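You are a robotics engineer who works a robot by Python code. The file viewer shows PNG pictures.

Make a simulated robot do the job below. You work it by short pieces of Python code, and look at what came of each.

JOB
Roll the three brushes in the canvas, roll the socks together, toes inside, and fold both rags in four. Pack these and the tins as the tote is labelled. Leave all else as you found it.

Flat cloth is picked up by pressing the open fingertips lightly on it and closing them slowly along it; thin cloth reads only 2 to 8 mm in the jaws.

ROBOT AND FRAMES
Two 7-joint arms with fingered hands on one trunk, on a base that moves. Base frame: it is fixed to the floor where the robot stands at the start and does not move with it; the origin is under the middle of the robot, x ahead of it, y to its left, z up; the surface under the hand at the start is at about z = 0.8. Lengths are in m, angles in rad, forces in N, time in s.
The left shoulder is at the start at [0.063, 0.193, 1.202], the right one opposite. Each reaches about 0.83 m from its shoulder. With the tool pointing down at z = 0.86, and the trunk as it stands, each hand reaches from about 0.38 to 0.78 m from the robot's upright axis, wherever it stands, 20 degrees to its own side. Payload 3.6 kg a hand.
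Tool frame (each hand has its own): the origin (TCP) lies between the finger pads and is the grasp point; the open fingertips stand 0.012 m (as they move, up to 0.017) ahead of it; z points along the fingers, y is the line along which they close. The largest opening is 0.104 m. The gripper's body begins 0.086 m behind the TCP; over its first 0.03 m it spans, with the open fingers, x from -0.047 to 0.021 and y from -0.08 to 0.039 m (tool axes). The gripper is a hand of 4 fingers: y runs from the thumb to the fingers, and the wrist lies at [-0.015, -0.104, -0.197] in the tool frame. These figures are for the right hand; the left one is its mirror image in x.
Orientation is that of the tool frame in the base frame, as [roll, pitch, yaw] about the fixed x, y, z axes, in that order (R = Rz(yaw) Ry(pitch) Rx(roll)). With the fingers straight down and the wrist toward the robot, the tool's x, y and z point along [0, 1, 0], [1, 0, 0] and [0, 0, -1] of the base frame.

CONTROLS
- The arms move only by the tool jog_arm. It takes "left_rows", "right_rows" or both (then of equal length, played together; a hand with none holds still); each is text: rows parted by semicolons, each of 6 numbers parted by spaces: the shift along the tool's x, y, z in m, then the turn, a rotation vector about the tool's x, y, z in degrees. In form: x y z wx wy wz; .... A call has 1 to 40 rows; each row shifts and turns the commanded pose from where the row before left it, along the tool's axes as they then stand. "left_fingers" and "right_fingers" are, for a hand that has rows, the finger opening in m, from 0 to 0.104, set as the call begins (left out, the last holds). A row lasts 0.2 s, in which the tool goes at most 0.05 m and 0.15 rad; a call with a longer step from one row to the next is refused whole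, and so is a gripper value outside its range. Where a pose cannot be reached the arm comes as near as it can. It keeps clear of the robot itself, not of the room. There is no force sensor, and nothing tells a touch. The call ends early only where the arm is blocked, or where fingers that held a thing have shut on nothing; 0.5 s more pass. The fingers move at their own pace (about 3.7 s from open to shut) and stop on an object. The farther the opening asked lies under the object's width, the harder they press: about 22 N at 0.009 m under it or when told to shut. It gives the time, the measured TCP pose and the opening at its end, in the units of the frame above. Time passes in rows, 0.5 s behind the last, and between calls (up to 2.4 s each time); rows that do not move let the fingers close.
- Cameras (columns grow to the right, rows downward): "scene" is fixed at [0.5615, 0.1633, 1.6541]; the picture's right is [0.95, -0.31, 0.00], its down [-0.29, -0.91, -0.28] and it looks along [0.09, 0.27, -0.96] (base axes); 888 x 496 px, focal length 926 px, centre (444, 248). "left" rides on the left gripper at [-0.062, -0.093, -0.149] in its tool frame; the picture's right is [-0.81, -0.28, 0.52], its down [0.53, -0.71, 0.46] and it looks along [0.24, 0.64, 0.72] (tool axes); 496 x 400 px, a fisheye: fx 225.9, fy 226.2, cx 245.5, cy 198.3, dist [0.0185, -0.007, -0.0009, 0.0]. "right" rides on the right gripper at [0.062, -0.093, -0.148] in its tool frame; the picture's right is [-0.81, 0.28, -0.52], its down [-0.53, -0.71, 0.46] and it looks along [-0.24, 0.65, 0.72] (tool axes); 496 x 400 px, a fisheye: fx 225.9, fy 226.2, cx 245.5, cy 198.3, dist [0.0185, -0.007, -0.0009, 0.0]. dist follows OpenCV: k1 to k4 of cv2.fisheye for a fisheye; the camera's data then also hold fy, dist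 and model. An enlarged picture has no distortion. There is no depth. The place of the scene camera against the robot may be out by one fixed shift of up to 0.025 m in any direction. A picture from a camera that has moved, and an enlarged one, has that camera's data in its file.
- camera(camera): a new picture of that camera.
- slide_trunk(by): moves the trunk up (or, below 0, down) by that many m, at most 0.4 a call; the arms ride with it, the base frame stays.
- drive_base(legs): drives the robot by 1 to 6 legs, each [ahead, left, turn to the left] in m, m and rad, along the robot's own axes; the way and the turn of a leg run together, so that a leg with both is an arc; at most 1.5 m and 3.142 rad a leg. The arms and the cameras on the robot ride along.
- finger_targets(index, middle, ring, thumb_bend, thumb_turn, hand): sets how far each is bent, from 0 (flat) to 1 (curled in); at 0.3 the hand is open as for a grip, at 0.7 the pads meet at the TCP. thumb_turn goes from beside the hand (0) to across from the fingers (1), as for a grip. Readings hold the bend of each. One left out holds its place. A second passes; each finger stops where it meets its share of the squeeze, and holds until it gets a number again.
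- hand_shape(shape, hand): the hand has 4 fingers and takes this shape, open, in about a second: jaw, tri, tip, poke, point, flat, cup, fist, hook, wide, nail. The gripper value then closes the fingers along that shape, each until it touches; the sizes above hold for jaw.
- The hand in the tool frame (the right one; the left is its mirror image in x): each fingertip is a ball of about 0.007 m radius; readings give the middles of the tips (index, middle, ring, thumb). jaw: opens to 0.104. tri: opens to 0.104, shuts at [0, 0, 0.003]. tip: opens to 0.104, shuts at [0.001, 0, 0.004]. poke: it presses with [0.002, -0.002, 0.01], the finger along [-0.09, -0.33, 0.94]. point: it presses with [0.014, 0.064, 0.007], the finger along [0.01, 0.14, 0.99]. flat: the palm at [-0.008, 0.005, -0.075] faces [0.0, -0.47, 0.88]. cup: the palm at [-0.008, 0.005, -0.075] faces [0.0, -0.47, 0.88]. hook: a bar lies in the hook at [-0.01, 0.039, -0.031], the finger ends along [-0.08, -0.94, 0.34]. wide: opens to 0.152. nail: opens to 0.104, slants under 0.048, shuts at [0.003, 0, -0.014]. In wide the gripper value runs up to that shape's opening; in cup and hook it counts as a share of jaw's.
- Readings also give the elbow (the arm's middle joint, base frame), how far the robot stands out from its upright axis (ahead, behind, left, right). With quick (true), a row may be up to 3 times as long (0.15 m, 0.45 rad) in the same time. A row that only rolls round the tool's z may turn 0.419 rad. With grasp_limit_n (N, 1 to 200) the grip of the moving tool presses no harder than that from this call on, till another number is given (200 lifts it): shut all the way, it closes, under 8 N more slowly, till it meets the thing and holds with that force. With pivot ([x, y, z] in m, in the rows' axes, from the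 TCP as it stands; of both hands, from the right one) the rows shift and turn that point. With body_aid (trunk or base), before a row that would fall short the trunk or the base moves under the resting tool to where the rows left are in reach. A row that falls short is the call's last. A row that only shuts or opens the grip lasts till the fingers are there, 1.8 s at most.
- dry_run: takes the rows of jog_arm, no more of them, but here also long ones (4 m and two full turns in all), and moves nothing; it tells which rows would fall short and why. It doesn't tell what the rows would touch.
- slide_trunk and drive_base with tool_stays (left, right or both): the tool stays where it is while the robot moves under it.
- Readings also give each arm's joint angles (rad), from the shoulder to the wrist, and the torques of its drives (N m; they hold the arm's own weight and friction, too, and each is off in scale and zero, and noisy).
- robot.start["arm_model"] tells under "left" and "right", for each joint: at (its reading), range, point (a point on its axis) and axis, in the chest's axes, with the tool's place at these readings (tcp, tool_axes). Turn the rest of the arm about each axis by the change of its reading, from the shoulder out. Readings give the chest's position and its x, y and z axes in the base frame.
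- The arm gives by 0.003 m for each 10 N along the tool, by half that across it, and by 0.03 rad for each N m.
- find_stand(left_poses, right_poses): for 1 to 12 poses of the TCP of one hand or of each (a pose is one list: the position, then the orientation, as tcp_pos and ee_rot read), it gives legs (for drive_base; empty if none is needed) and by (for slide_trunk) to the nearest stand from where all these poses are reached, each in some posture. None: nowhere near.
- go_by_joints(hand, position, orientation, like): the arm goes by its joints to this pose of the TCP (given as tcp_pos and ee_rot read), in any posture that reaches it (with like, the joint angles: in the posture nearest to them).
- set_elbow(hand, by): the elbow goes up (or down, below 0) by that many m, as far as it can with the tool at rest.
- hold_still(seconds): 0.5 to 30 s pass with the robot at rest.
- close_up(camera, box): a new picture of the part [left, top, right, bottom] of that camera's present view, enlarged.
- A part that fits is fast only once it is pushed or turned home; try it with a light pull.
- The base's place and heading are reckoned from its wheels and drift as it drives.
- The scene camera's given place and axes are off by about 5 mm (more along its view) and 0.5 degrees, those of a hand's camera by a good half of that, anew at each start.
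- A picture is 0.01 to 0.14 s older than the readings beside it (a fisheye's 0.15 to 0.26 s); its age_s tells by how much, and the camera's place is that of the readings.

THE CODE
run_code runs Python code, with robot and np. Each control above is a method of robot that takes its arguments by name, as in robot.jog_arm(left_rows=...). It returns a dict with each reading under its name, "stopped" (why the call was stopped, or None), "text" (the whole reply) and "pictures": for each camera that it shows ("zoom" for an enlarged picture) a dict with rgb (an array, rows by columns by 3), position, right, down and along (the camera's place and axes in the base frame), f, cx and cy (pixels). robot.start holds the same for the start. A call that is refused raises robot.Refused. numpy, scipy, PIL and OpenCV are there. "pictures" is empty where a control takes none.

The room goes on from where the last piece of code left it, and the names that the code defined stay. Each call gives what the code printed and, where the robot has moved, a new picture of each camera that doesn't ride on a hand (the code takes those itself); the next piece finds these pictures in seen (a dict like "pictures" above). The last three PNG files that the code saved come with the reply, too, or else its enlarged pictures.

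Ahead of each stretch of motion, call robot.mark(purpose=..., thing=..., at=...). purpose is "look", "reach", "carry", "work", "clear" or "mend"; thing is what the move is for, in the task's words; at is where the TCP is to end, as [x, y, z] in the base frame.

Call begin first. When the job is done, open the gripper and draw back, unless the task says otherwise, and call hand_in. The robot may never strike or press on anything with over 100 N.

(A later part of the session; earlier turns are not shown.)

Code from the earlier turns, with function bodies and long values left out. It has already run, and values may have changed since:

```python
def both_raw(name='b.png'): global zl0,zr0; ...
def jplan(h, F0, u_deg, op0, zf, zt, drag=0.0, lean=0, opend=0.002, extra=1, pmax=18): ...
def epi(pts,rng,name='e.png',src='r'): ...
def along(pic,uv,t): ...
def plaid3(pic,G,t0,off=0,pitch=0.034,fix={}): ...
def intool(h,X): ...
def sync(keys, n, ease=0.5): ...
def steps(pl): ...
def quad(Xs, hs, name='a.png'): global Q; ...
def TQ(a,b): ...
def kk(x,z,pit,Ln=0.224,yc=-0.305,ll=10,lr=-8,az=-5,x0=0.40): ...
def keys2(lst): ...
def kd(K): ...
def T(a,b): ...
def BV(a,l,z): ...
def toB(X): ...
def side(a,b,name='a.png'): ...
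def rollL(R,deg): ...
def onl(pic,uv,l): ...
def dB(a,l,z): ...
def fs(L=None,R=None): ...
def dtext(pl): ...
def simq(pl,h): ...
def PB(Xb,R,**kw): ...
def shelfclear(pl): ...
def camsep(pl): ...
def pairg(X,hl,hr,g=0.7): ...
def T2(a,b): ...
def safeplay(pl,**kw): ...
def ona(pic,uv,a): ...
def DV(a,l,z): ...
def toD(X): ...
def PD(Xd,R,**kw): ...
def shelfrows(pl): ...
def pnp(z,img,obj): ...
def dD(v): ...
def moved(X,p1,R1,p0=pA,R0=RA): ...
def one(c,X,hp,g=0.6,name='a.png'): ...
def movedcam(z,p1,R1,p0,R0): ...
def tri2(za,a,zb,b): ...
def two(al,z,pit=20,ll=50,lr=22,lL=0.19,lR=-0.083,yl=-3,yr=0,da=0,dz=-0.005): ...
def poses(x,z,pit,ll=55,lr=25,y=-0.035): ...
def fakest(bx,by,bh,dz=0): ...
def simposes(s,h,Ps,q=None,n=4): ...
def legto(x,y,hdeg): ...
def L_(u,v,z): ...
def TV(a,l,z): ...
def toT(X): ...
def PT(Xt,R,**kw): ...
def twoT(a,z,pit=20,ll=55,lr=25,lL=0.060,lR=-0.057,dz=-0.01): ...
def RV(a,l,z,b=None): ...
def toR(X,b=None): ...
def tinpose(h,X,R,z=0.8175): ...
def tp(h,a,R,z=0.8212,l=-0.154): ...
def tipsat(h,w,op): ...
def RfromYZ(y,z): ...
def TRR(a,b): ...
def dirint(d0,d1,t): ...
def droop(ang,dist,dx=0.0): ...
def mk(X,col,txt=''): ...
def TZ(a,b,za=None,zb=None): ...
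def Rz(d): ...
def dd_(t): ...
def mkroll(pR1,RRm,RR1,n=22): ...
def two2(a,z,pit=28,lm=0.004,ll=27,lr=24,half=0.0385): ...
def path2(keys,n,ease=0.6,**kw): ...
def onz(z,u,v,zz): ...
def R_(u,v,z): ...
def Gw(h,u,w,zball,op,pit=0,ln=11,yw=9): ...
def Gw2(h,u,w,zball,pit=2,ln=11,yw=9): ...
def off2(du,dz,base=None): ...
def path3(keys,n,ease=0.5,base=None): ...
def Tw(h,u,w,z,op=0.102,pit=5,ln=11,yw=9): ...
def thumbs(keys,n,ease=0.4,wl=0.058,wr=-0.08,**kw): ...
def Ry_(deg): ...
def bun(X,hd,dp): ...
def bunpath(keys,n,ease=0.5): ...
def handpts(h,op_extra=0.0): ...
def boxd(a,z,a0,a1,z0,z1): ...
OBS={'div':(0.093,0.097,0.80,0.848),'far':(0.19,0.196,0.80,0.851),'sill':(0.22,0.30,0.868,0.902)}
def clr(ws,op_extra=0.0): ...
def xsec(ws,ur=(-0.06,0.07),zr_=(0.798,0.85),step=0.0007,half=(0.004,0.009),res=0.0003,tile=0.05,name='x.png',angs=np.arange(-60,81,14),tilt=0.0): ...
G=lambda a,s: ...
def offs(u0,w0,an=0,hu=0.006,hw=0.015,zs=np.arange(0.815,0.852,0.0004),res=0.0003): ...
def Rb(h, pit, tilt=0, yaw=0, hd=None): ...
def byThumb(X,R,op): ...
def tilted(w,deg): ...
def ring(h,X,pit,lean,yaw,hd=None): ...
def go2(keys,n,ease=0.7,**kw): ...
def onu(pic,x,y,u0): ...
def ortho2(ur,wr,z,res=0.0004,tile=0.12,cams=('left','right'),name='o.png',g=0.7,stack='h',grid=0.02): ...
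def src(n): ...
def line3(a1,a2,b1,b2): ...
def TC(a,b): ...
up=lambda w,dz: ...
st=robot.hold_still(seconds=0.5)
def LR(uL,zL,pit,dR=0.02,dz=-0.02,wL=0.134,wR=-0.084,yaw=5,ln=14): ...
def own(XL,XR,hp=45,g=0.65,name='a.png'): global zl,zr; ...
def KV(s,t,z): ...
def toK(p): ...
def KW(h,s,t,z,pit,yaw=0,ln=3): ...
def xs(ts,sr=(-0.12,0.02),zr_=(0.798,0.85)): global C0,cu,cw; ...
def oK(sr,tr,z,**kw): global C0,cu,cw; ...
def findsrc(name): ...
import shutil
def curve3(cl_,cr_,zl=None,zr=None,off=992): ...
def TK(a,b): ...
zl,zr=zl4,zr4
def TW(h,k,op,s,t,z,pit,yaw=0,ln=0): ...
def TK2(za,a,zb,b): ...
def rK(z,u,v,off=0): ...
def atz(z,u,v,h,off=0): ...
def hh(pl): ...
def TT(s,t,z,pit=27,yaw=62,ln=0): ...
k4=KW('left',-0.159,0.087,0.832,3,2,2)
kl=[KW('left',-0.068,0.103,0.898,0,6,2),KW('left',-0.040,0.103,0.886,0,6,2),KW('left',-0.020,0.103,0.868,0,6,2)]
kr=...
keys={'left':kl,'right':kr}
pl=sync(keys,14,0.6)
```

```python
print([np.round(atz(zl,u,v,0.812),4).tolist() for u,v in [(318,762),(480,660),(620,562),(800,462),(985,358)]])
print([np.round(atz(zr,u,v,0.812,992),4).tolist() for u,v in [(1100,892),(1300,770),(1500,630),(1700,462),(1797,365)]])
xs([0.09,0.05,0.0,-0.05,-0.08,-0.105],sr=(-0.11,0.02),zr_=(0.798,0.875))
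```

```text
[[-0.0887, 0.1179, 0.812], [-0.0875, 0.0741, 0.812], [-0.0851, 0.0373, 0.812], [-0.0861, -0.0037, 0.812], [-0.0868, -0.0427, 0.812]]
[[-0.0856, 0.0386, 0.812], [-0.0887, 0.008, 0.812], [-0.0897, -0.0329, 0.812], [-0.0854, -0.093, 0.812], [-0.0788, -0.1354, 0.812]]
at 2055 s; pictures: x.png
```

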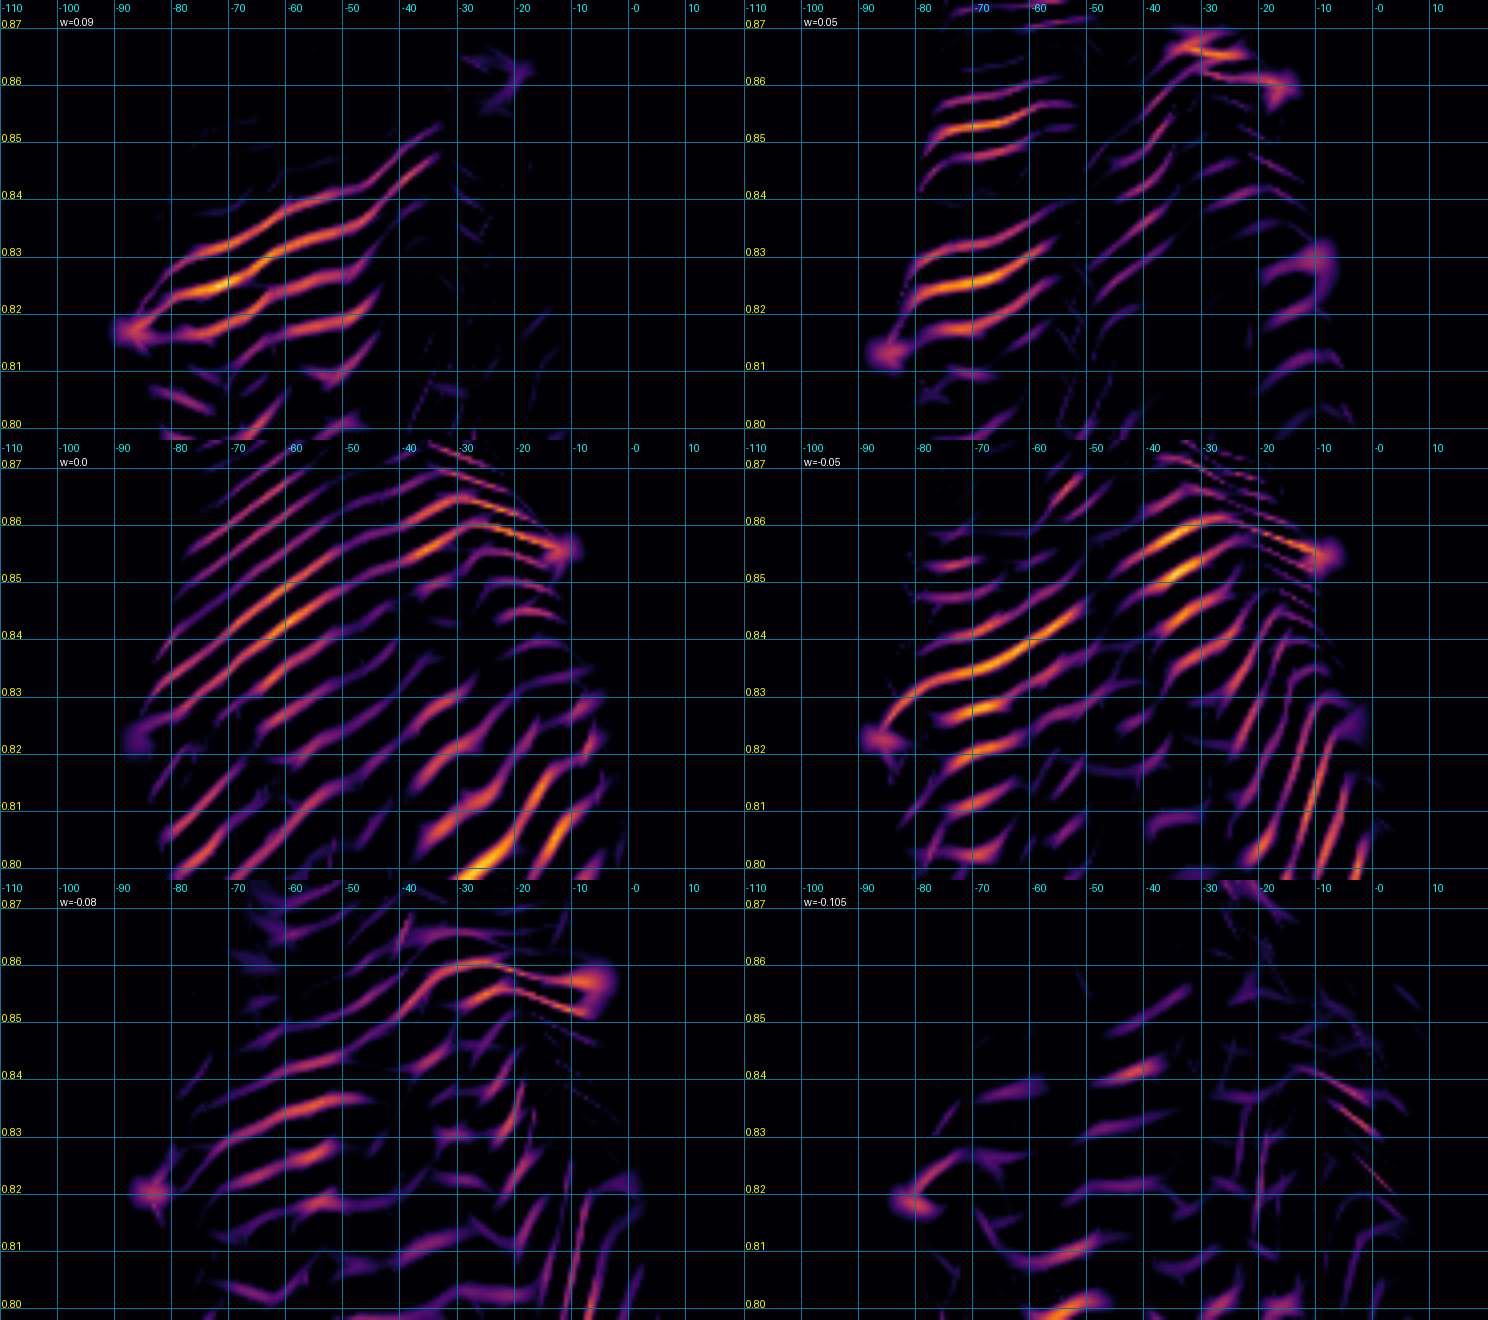

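```python
kl=[KW('left',-0.005,0.104,0.850,-2,6,2),KW('left',0.001,0.104,0.834,-4,6,2),KW('left',-0.001,0.104,0.822,-5,6,2)]
kr=[KW('right',-0.002,-0.112,0.851,0,-50,7),KW('right',0.002,-0.113,0.835,0,-52,5),KW('right',-0.002,-0.113,0.822,0,-54,3)]
keys={'left':kl,'right':kr}; pl=sync(keys,12,0.6); print(camsep(pl),dtext(pl))
robot.mark(purpose='work',thing='canvas',at=kl[-1]['p'].tolist())
if camsep(pl)>0.07: go2(keys,12,0.6)
both_raw(); own(KV(-0.04,0.06,0.82),KV(-0.04,-0.07,0.82),100,0.75)
```

```text
0.09603501728775692 ['every row is in reach']
left: p=[0.5037 0.0927 0.8224] err=[ 0.2 -0.4  0.4]mm 0.1deg open=0.0 q=[ 1.38  0.4  -0.76  1.53  0.61 -1.4   0.48]
right: p=[ 0.4545 -0.1187  0.8217] err=[-0.5 -0.3 -0.3]mm 0.3deg open=0.0 q=[ 2.05  0.4  -1.84  1.53  1.   -1.65  2.3 ]
t 2057.8 stopped None chest [-0.0566, 0.0599, 1.1396] base [-0.1144, 0.0663, -0.1]
at 2060 s; pictures: scene, b.png, a.png
```

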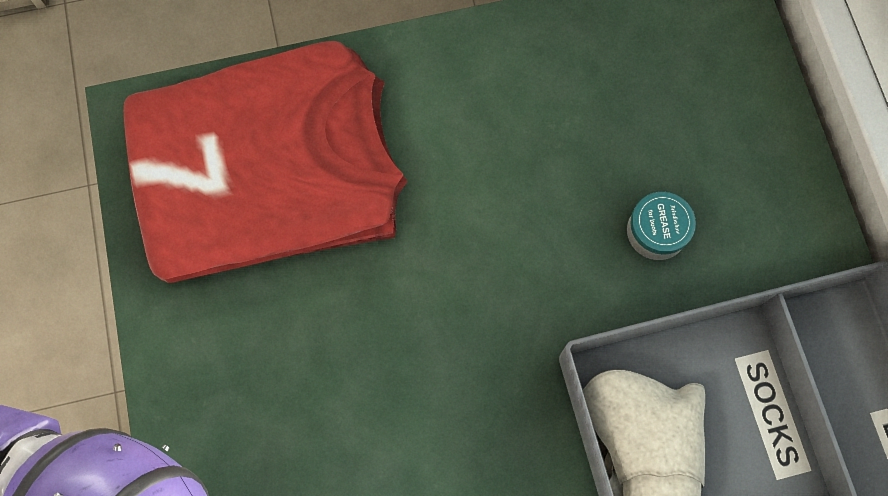

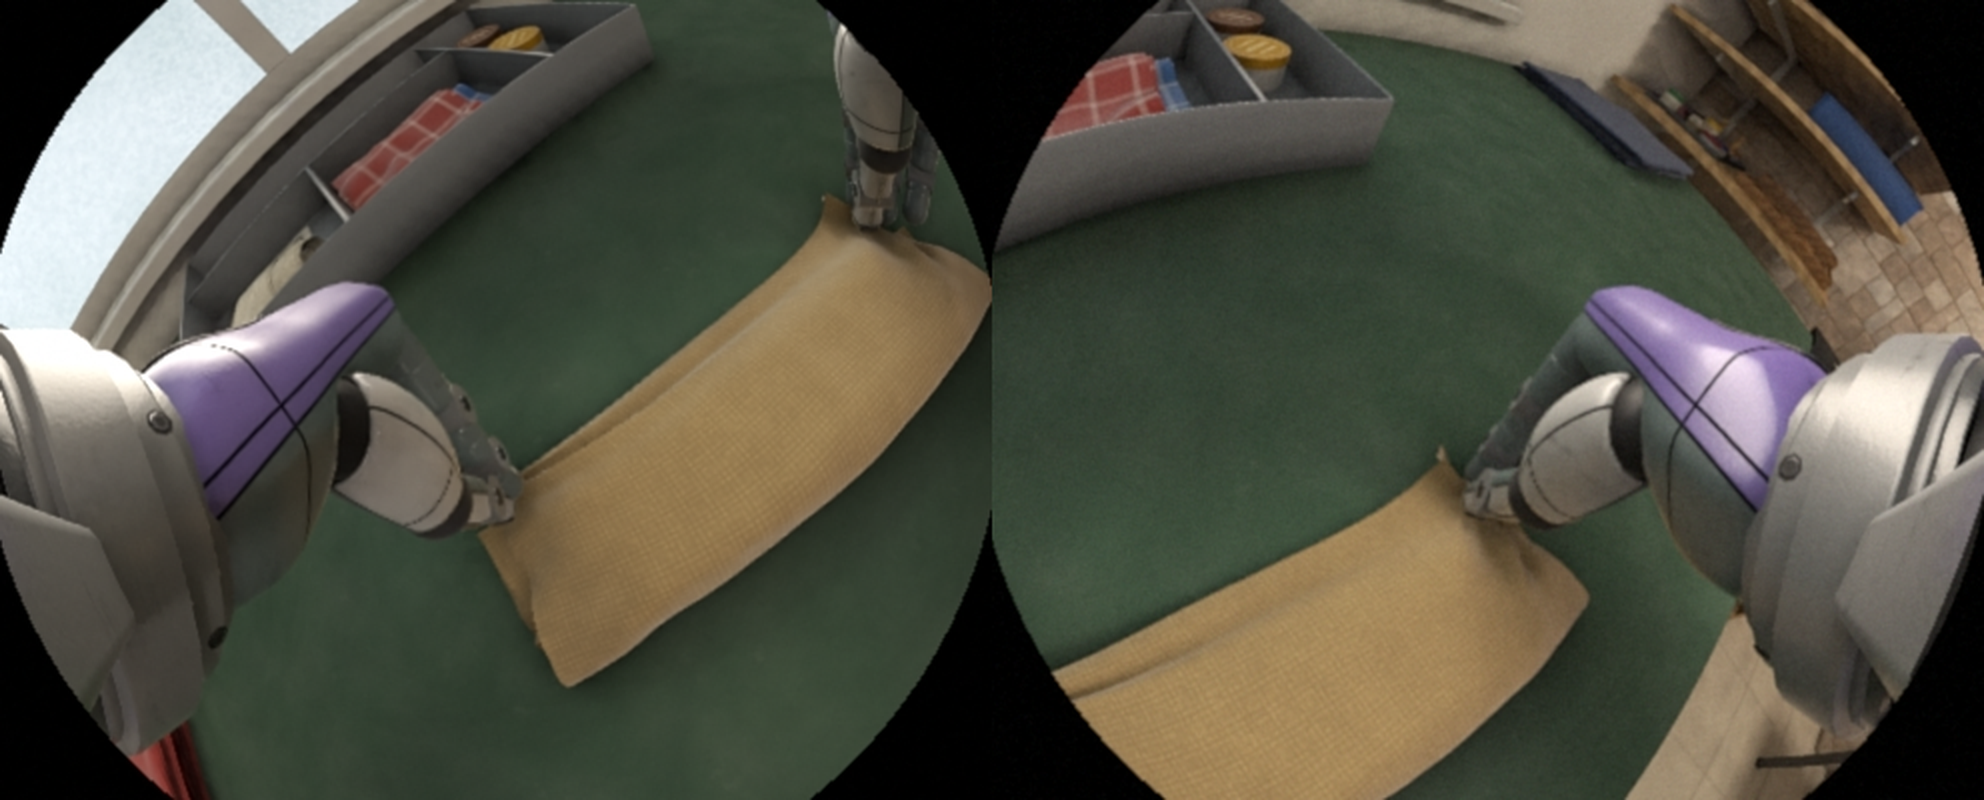

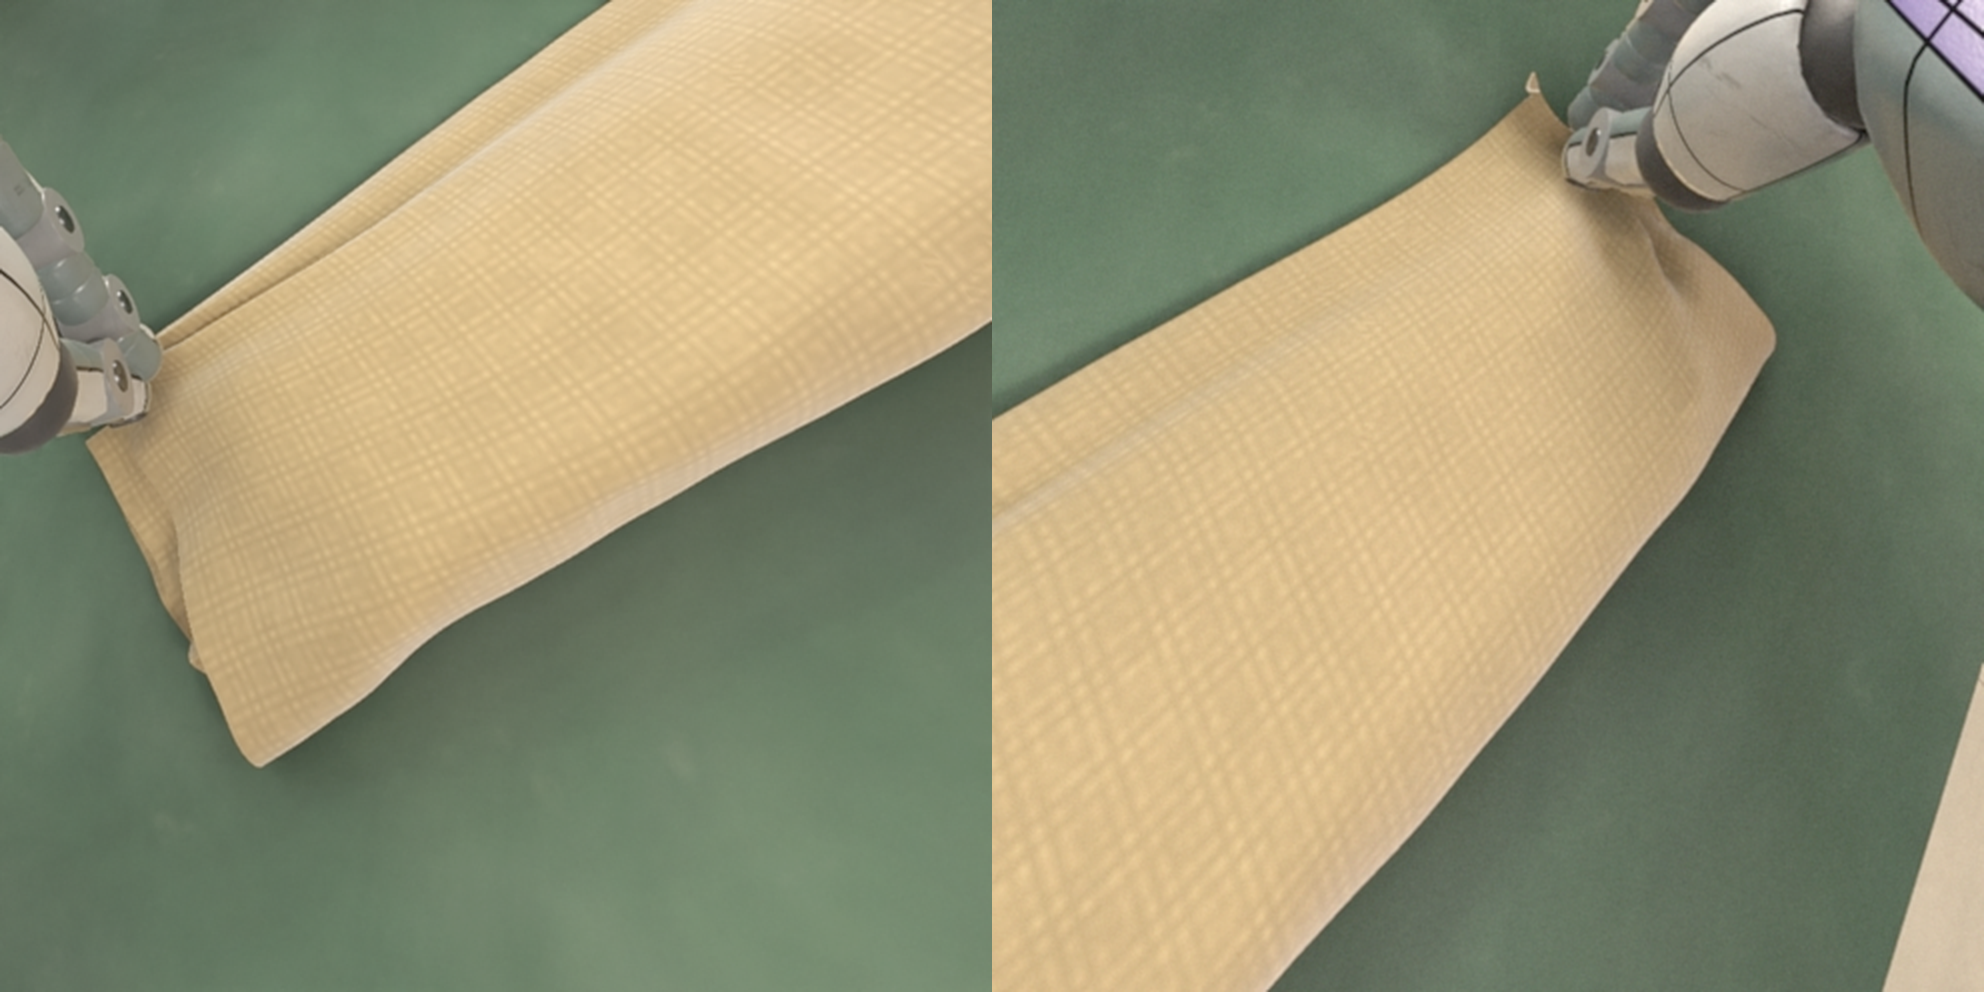

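```python
print([np.round(atz(zl,u,v,0.812),4).tolist() for u,v in [(258,768),(440,630),(620,530),(800,422),(985,325)]])
print([np.round(atz(zr,u,v,0.812,992),4).tolist() for u,v in [(1275,985),(1420,822),(1540,672),(1690,485),(1776,345)]])
xs([0.09,0.05,0.0,-0.05,-0.08,-0.105],sr=(-0.10,0.03),zr_=(0.798,0.845))
```

```text
[[-0.0859, 0.1176, 0.812], [-0.0816, 0.074, 0.812], [-0.0822, 0.0374, 0.812], [-0.0817, 0.0031, 0.812], [-0.0829, -0.0278, 0.812]]
[[-0.0865, 0.0037, 0.812], [-0.0872, -0.0199, 0.812], [-0.0861, -0.0465, 0.812], [-0.0843, -0.0932, 0.812], [-0.0771, -0.1367, 0.812]]
at 2081 s; pictures: x.png
```

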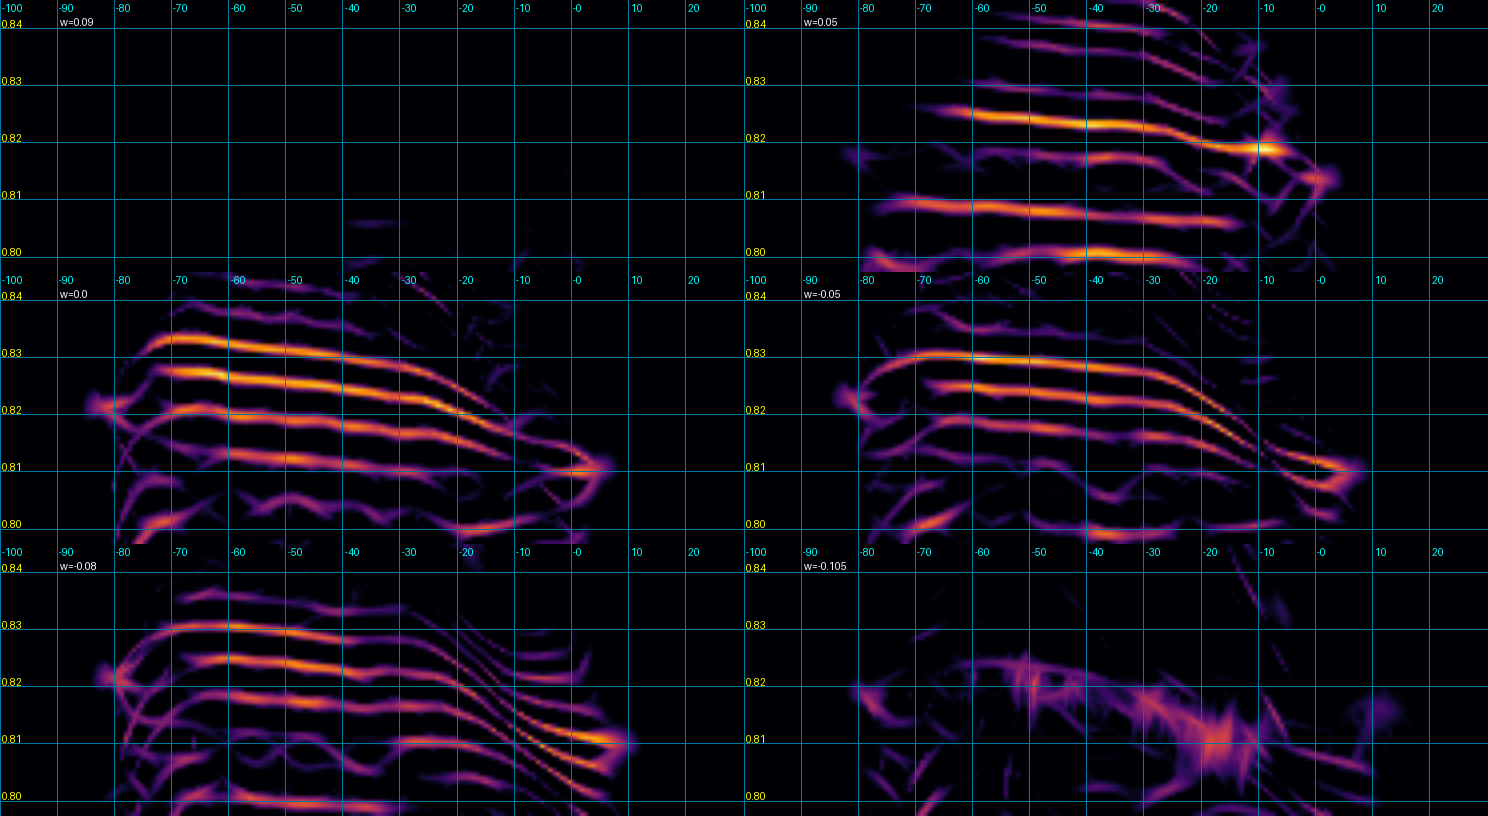

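```python
robot.mark(purpose='clear',thing='canvas',at=KV(-0.02,0.112,0.875).tolist())
kl=[KW('left',0.0,0.104,0.822,-5,6,2)]; kr=[KW('right',-0.001,-0.114,0.822,0,-54,3)]
try: go2({'left':kl,'right':kr},4,0.6,lf=0.02,rf=0.02)
except RuntimeError: pass
kl=[KW('left',0.002,0.106,0.845,-3,6,2),KW('left',0.0,0.112,0.875,3,6,2)]; kr=[KW('right',0.0,-0.116,0.845,0,-48,3),KW('right',0.0,-0.12,0.875,3,-25,3)]
go2({'left':kl,'right':kr},9,0.6)
both_raw(); own(KV(-0.04,0.06,0.82),KV(-0.04,-0.07,0.82),90,0.75)
```

```text
left: p=[0.5049 0.093  0.8222] err=[0.4 0.1 0.2]mm 0.1deg open=0.0204 q=[ 1.39  0.4  -0.76  1.52  0.61 -1.4   0.48]
right: p=[ 0.4551 -0.1203  0.8217] err=[-0.7 -0.7 -0.3]mm 0.2deg open=0.0189 q=[ 2.05  0.4  -1.84  1.53  1.   -1.65  2.29]
t 2083.2 stopped None chest [-0.0566, 0.06, 1.1396] base [-0.1144, 0.0663, -0.1]
left: p=[0.5064 0.1012 0.8745] err=[ 0.2  0.5 -0.5]mm 0.2deg open=0.0204 q=[ 1.38  0.47 -0.71  1.7   0.59 -1.4   0.52]
right: p=[ 0.4547 -0.1261  0.8742] err=[-0.7 -0.5 -0.8]mm 0.4deg open=0.0189 q=[ 2.19  0.59 -1.88  1.81  0.88 -1.45  1.92]
t 2085.5 stopped None chest [-0.0567, 0.0599, 1.1394] base [-0.1144, 0.0663, -0.1]
at 2085 s; pictures: scene, b.png, a.png
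```

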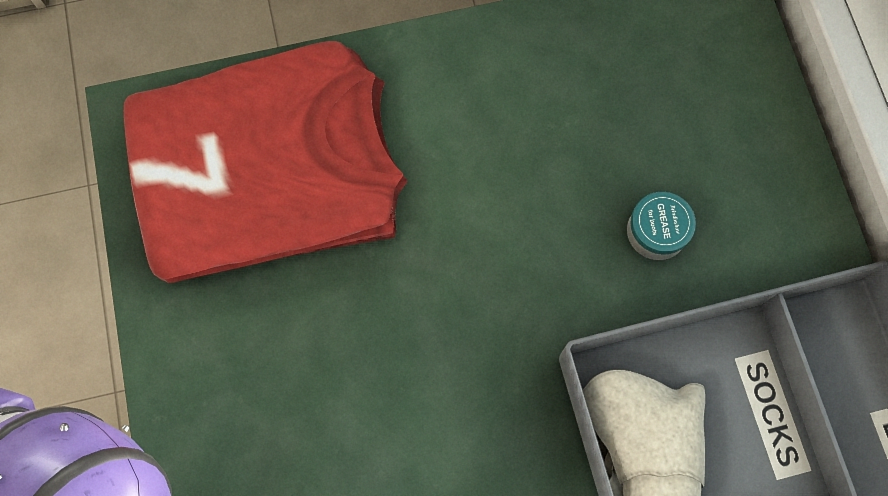

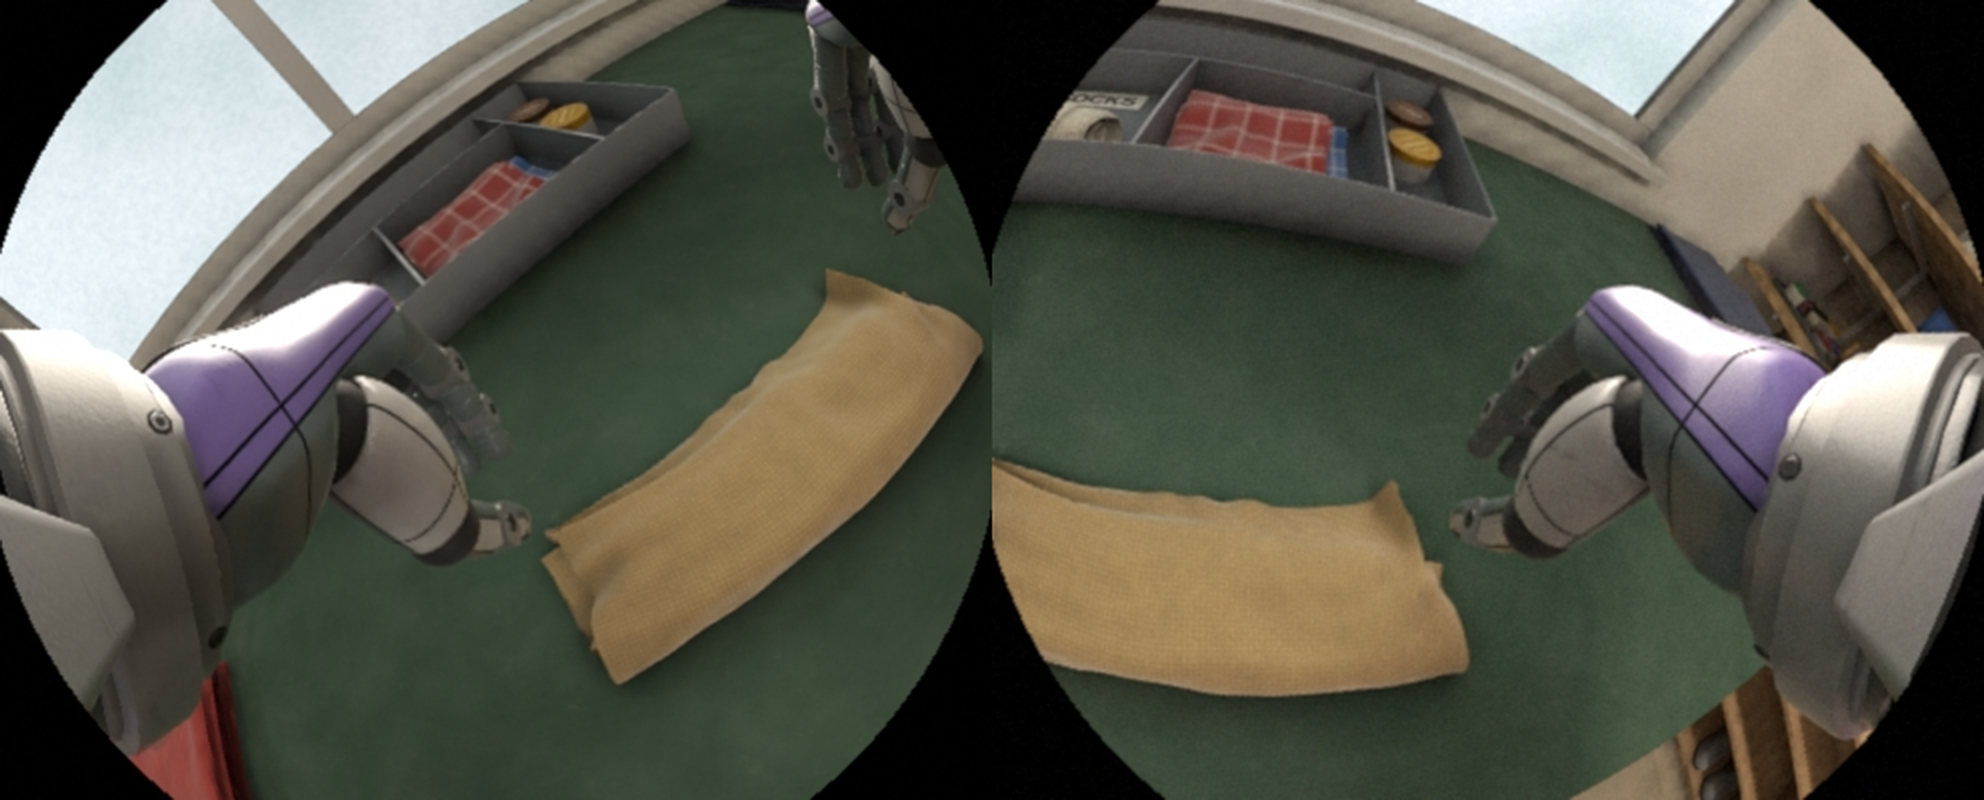

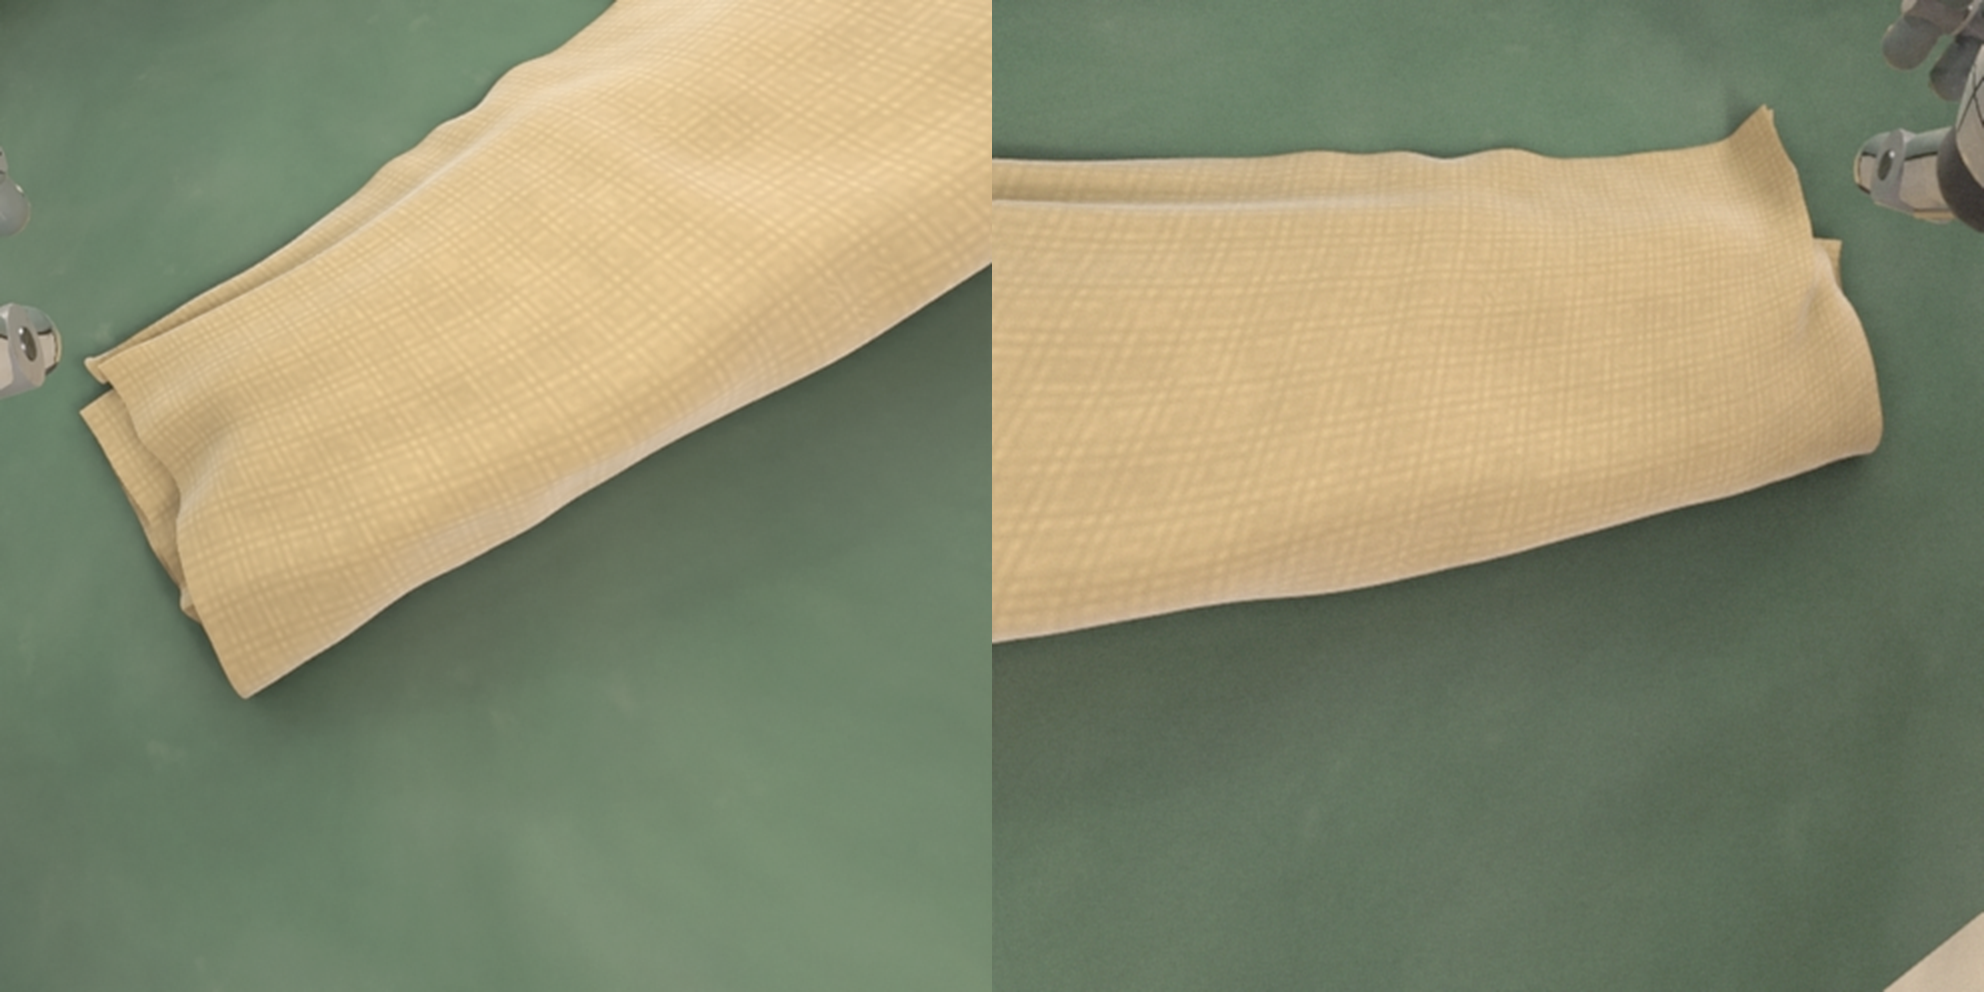

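```python
pairg(KV(-0.04,0.11,0.815),50,40,0.8); zlL,zrL=zl,zr; shutil.copy('a.png','a1.png')
pairg(KV(-0.04,-0.12,0.815),40,50,0.8); zlR,zrR=zl,zr; shutil.copy('a.png','a2.png')
pairg(TV(-0.085,0.0,0.85),100,100,0.8); zlT,zrT=zl,zr
print(toT(KV(-0.05,0.104,0.81)),toT(KV(-0.05,-0.115,0.81)), toT(np.array([-0.1144,0.0663,0])))
print(OBS); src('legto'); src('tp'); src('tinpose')
```

```text
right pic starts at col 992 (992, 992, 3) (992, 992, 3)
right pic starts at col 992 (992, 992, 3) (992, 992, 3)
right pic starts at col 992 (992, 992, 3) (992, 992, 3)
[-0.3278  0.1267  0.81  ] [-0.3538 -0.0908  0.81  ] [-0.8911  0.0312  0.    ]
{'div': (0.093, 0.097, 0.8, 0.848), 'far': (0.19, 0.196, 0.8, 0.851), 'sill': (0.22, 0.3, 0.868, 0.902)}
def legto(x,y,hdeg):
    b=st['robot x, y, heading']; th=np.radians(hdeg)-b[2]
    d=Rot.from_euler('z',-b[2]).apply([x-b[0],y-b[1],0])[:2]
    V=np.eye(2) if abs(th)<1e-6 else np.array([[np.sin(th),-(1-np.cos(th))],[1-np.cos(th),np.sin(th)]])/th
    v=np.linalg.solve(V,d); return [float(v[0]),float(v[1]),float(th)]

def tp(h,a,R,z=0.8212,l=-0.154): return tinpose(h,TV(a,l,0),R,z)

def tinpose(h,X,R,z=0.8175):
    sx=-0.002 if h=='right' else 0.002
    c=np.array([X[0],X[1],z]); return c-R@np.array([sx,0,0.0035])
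at 2085 s; pictures: a1.png, a2.png, a.png
```

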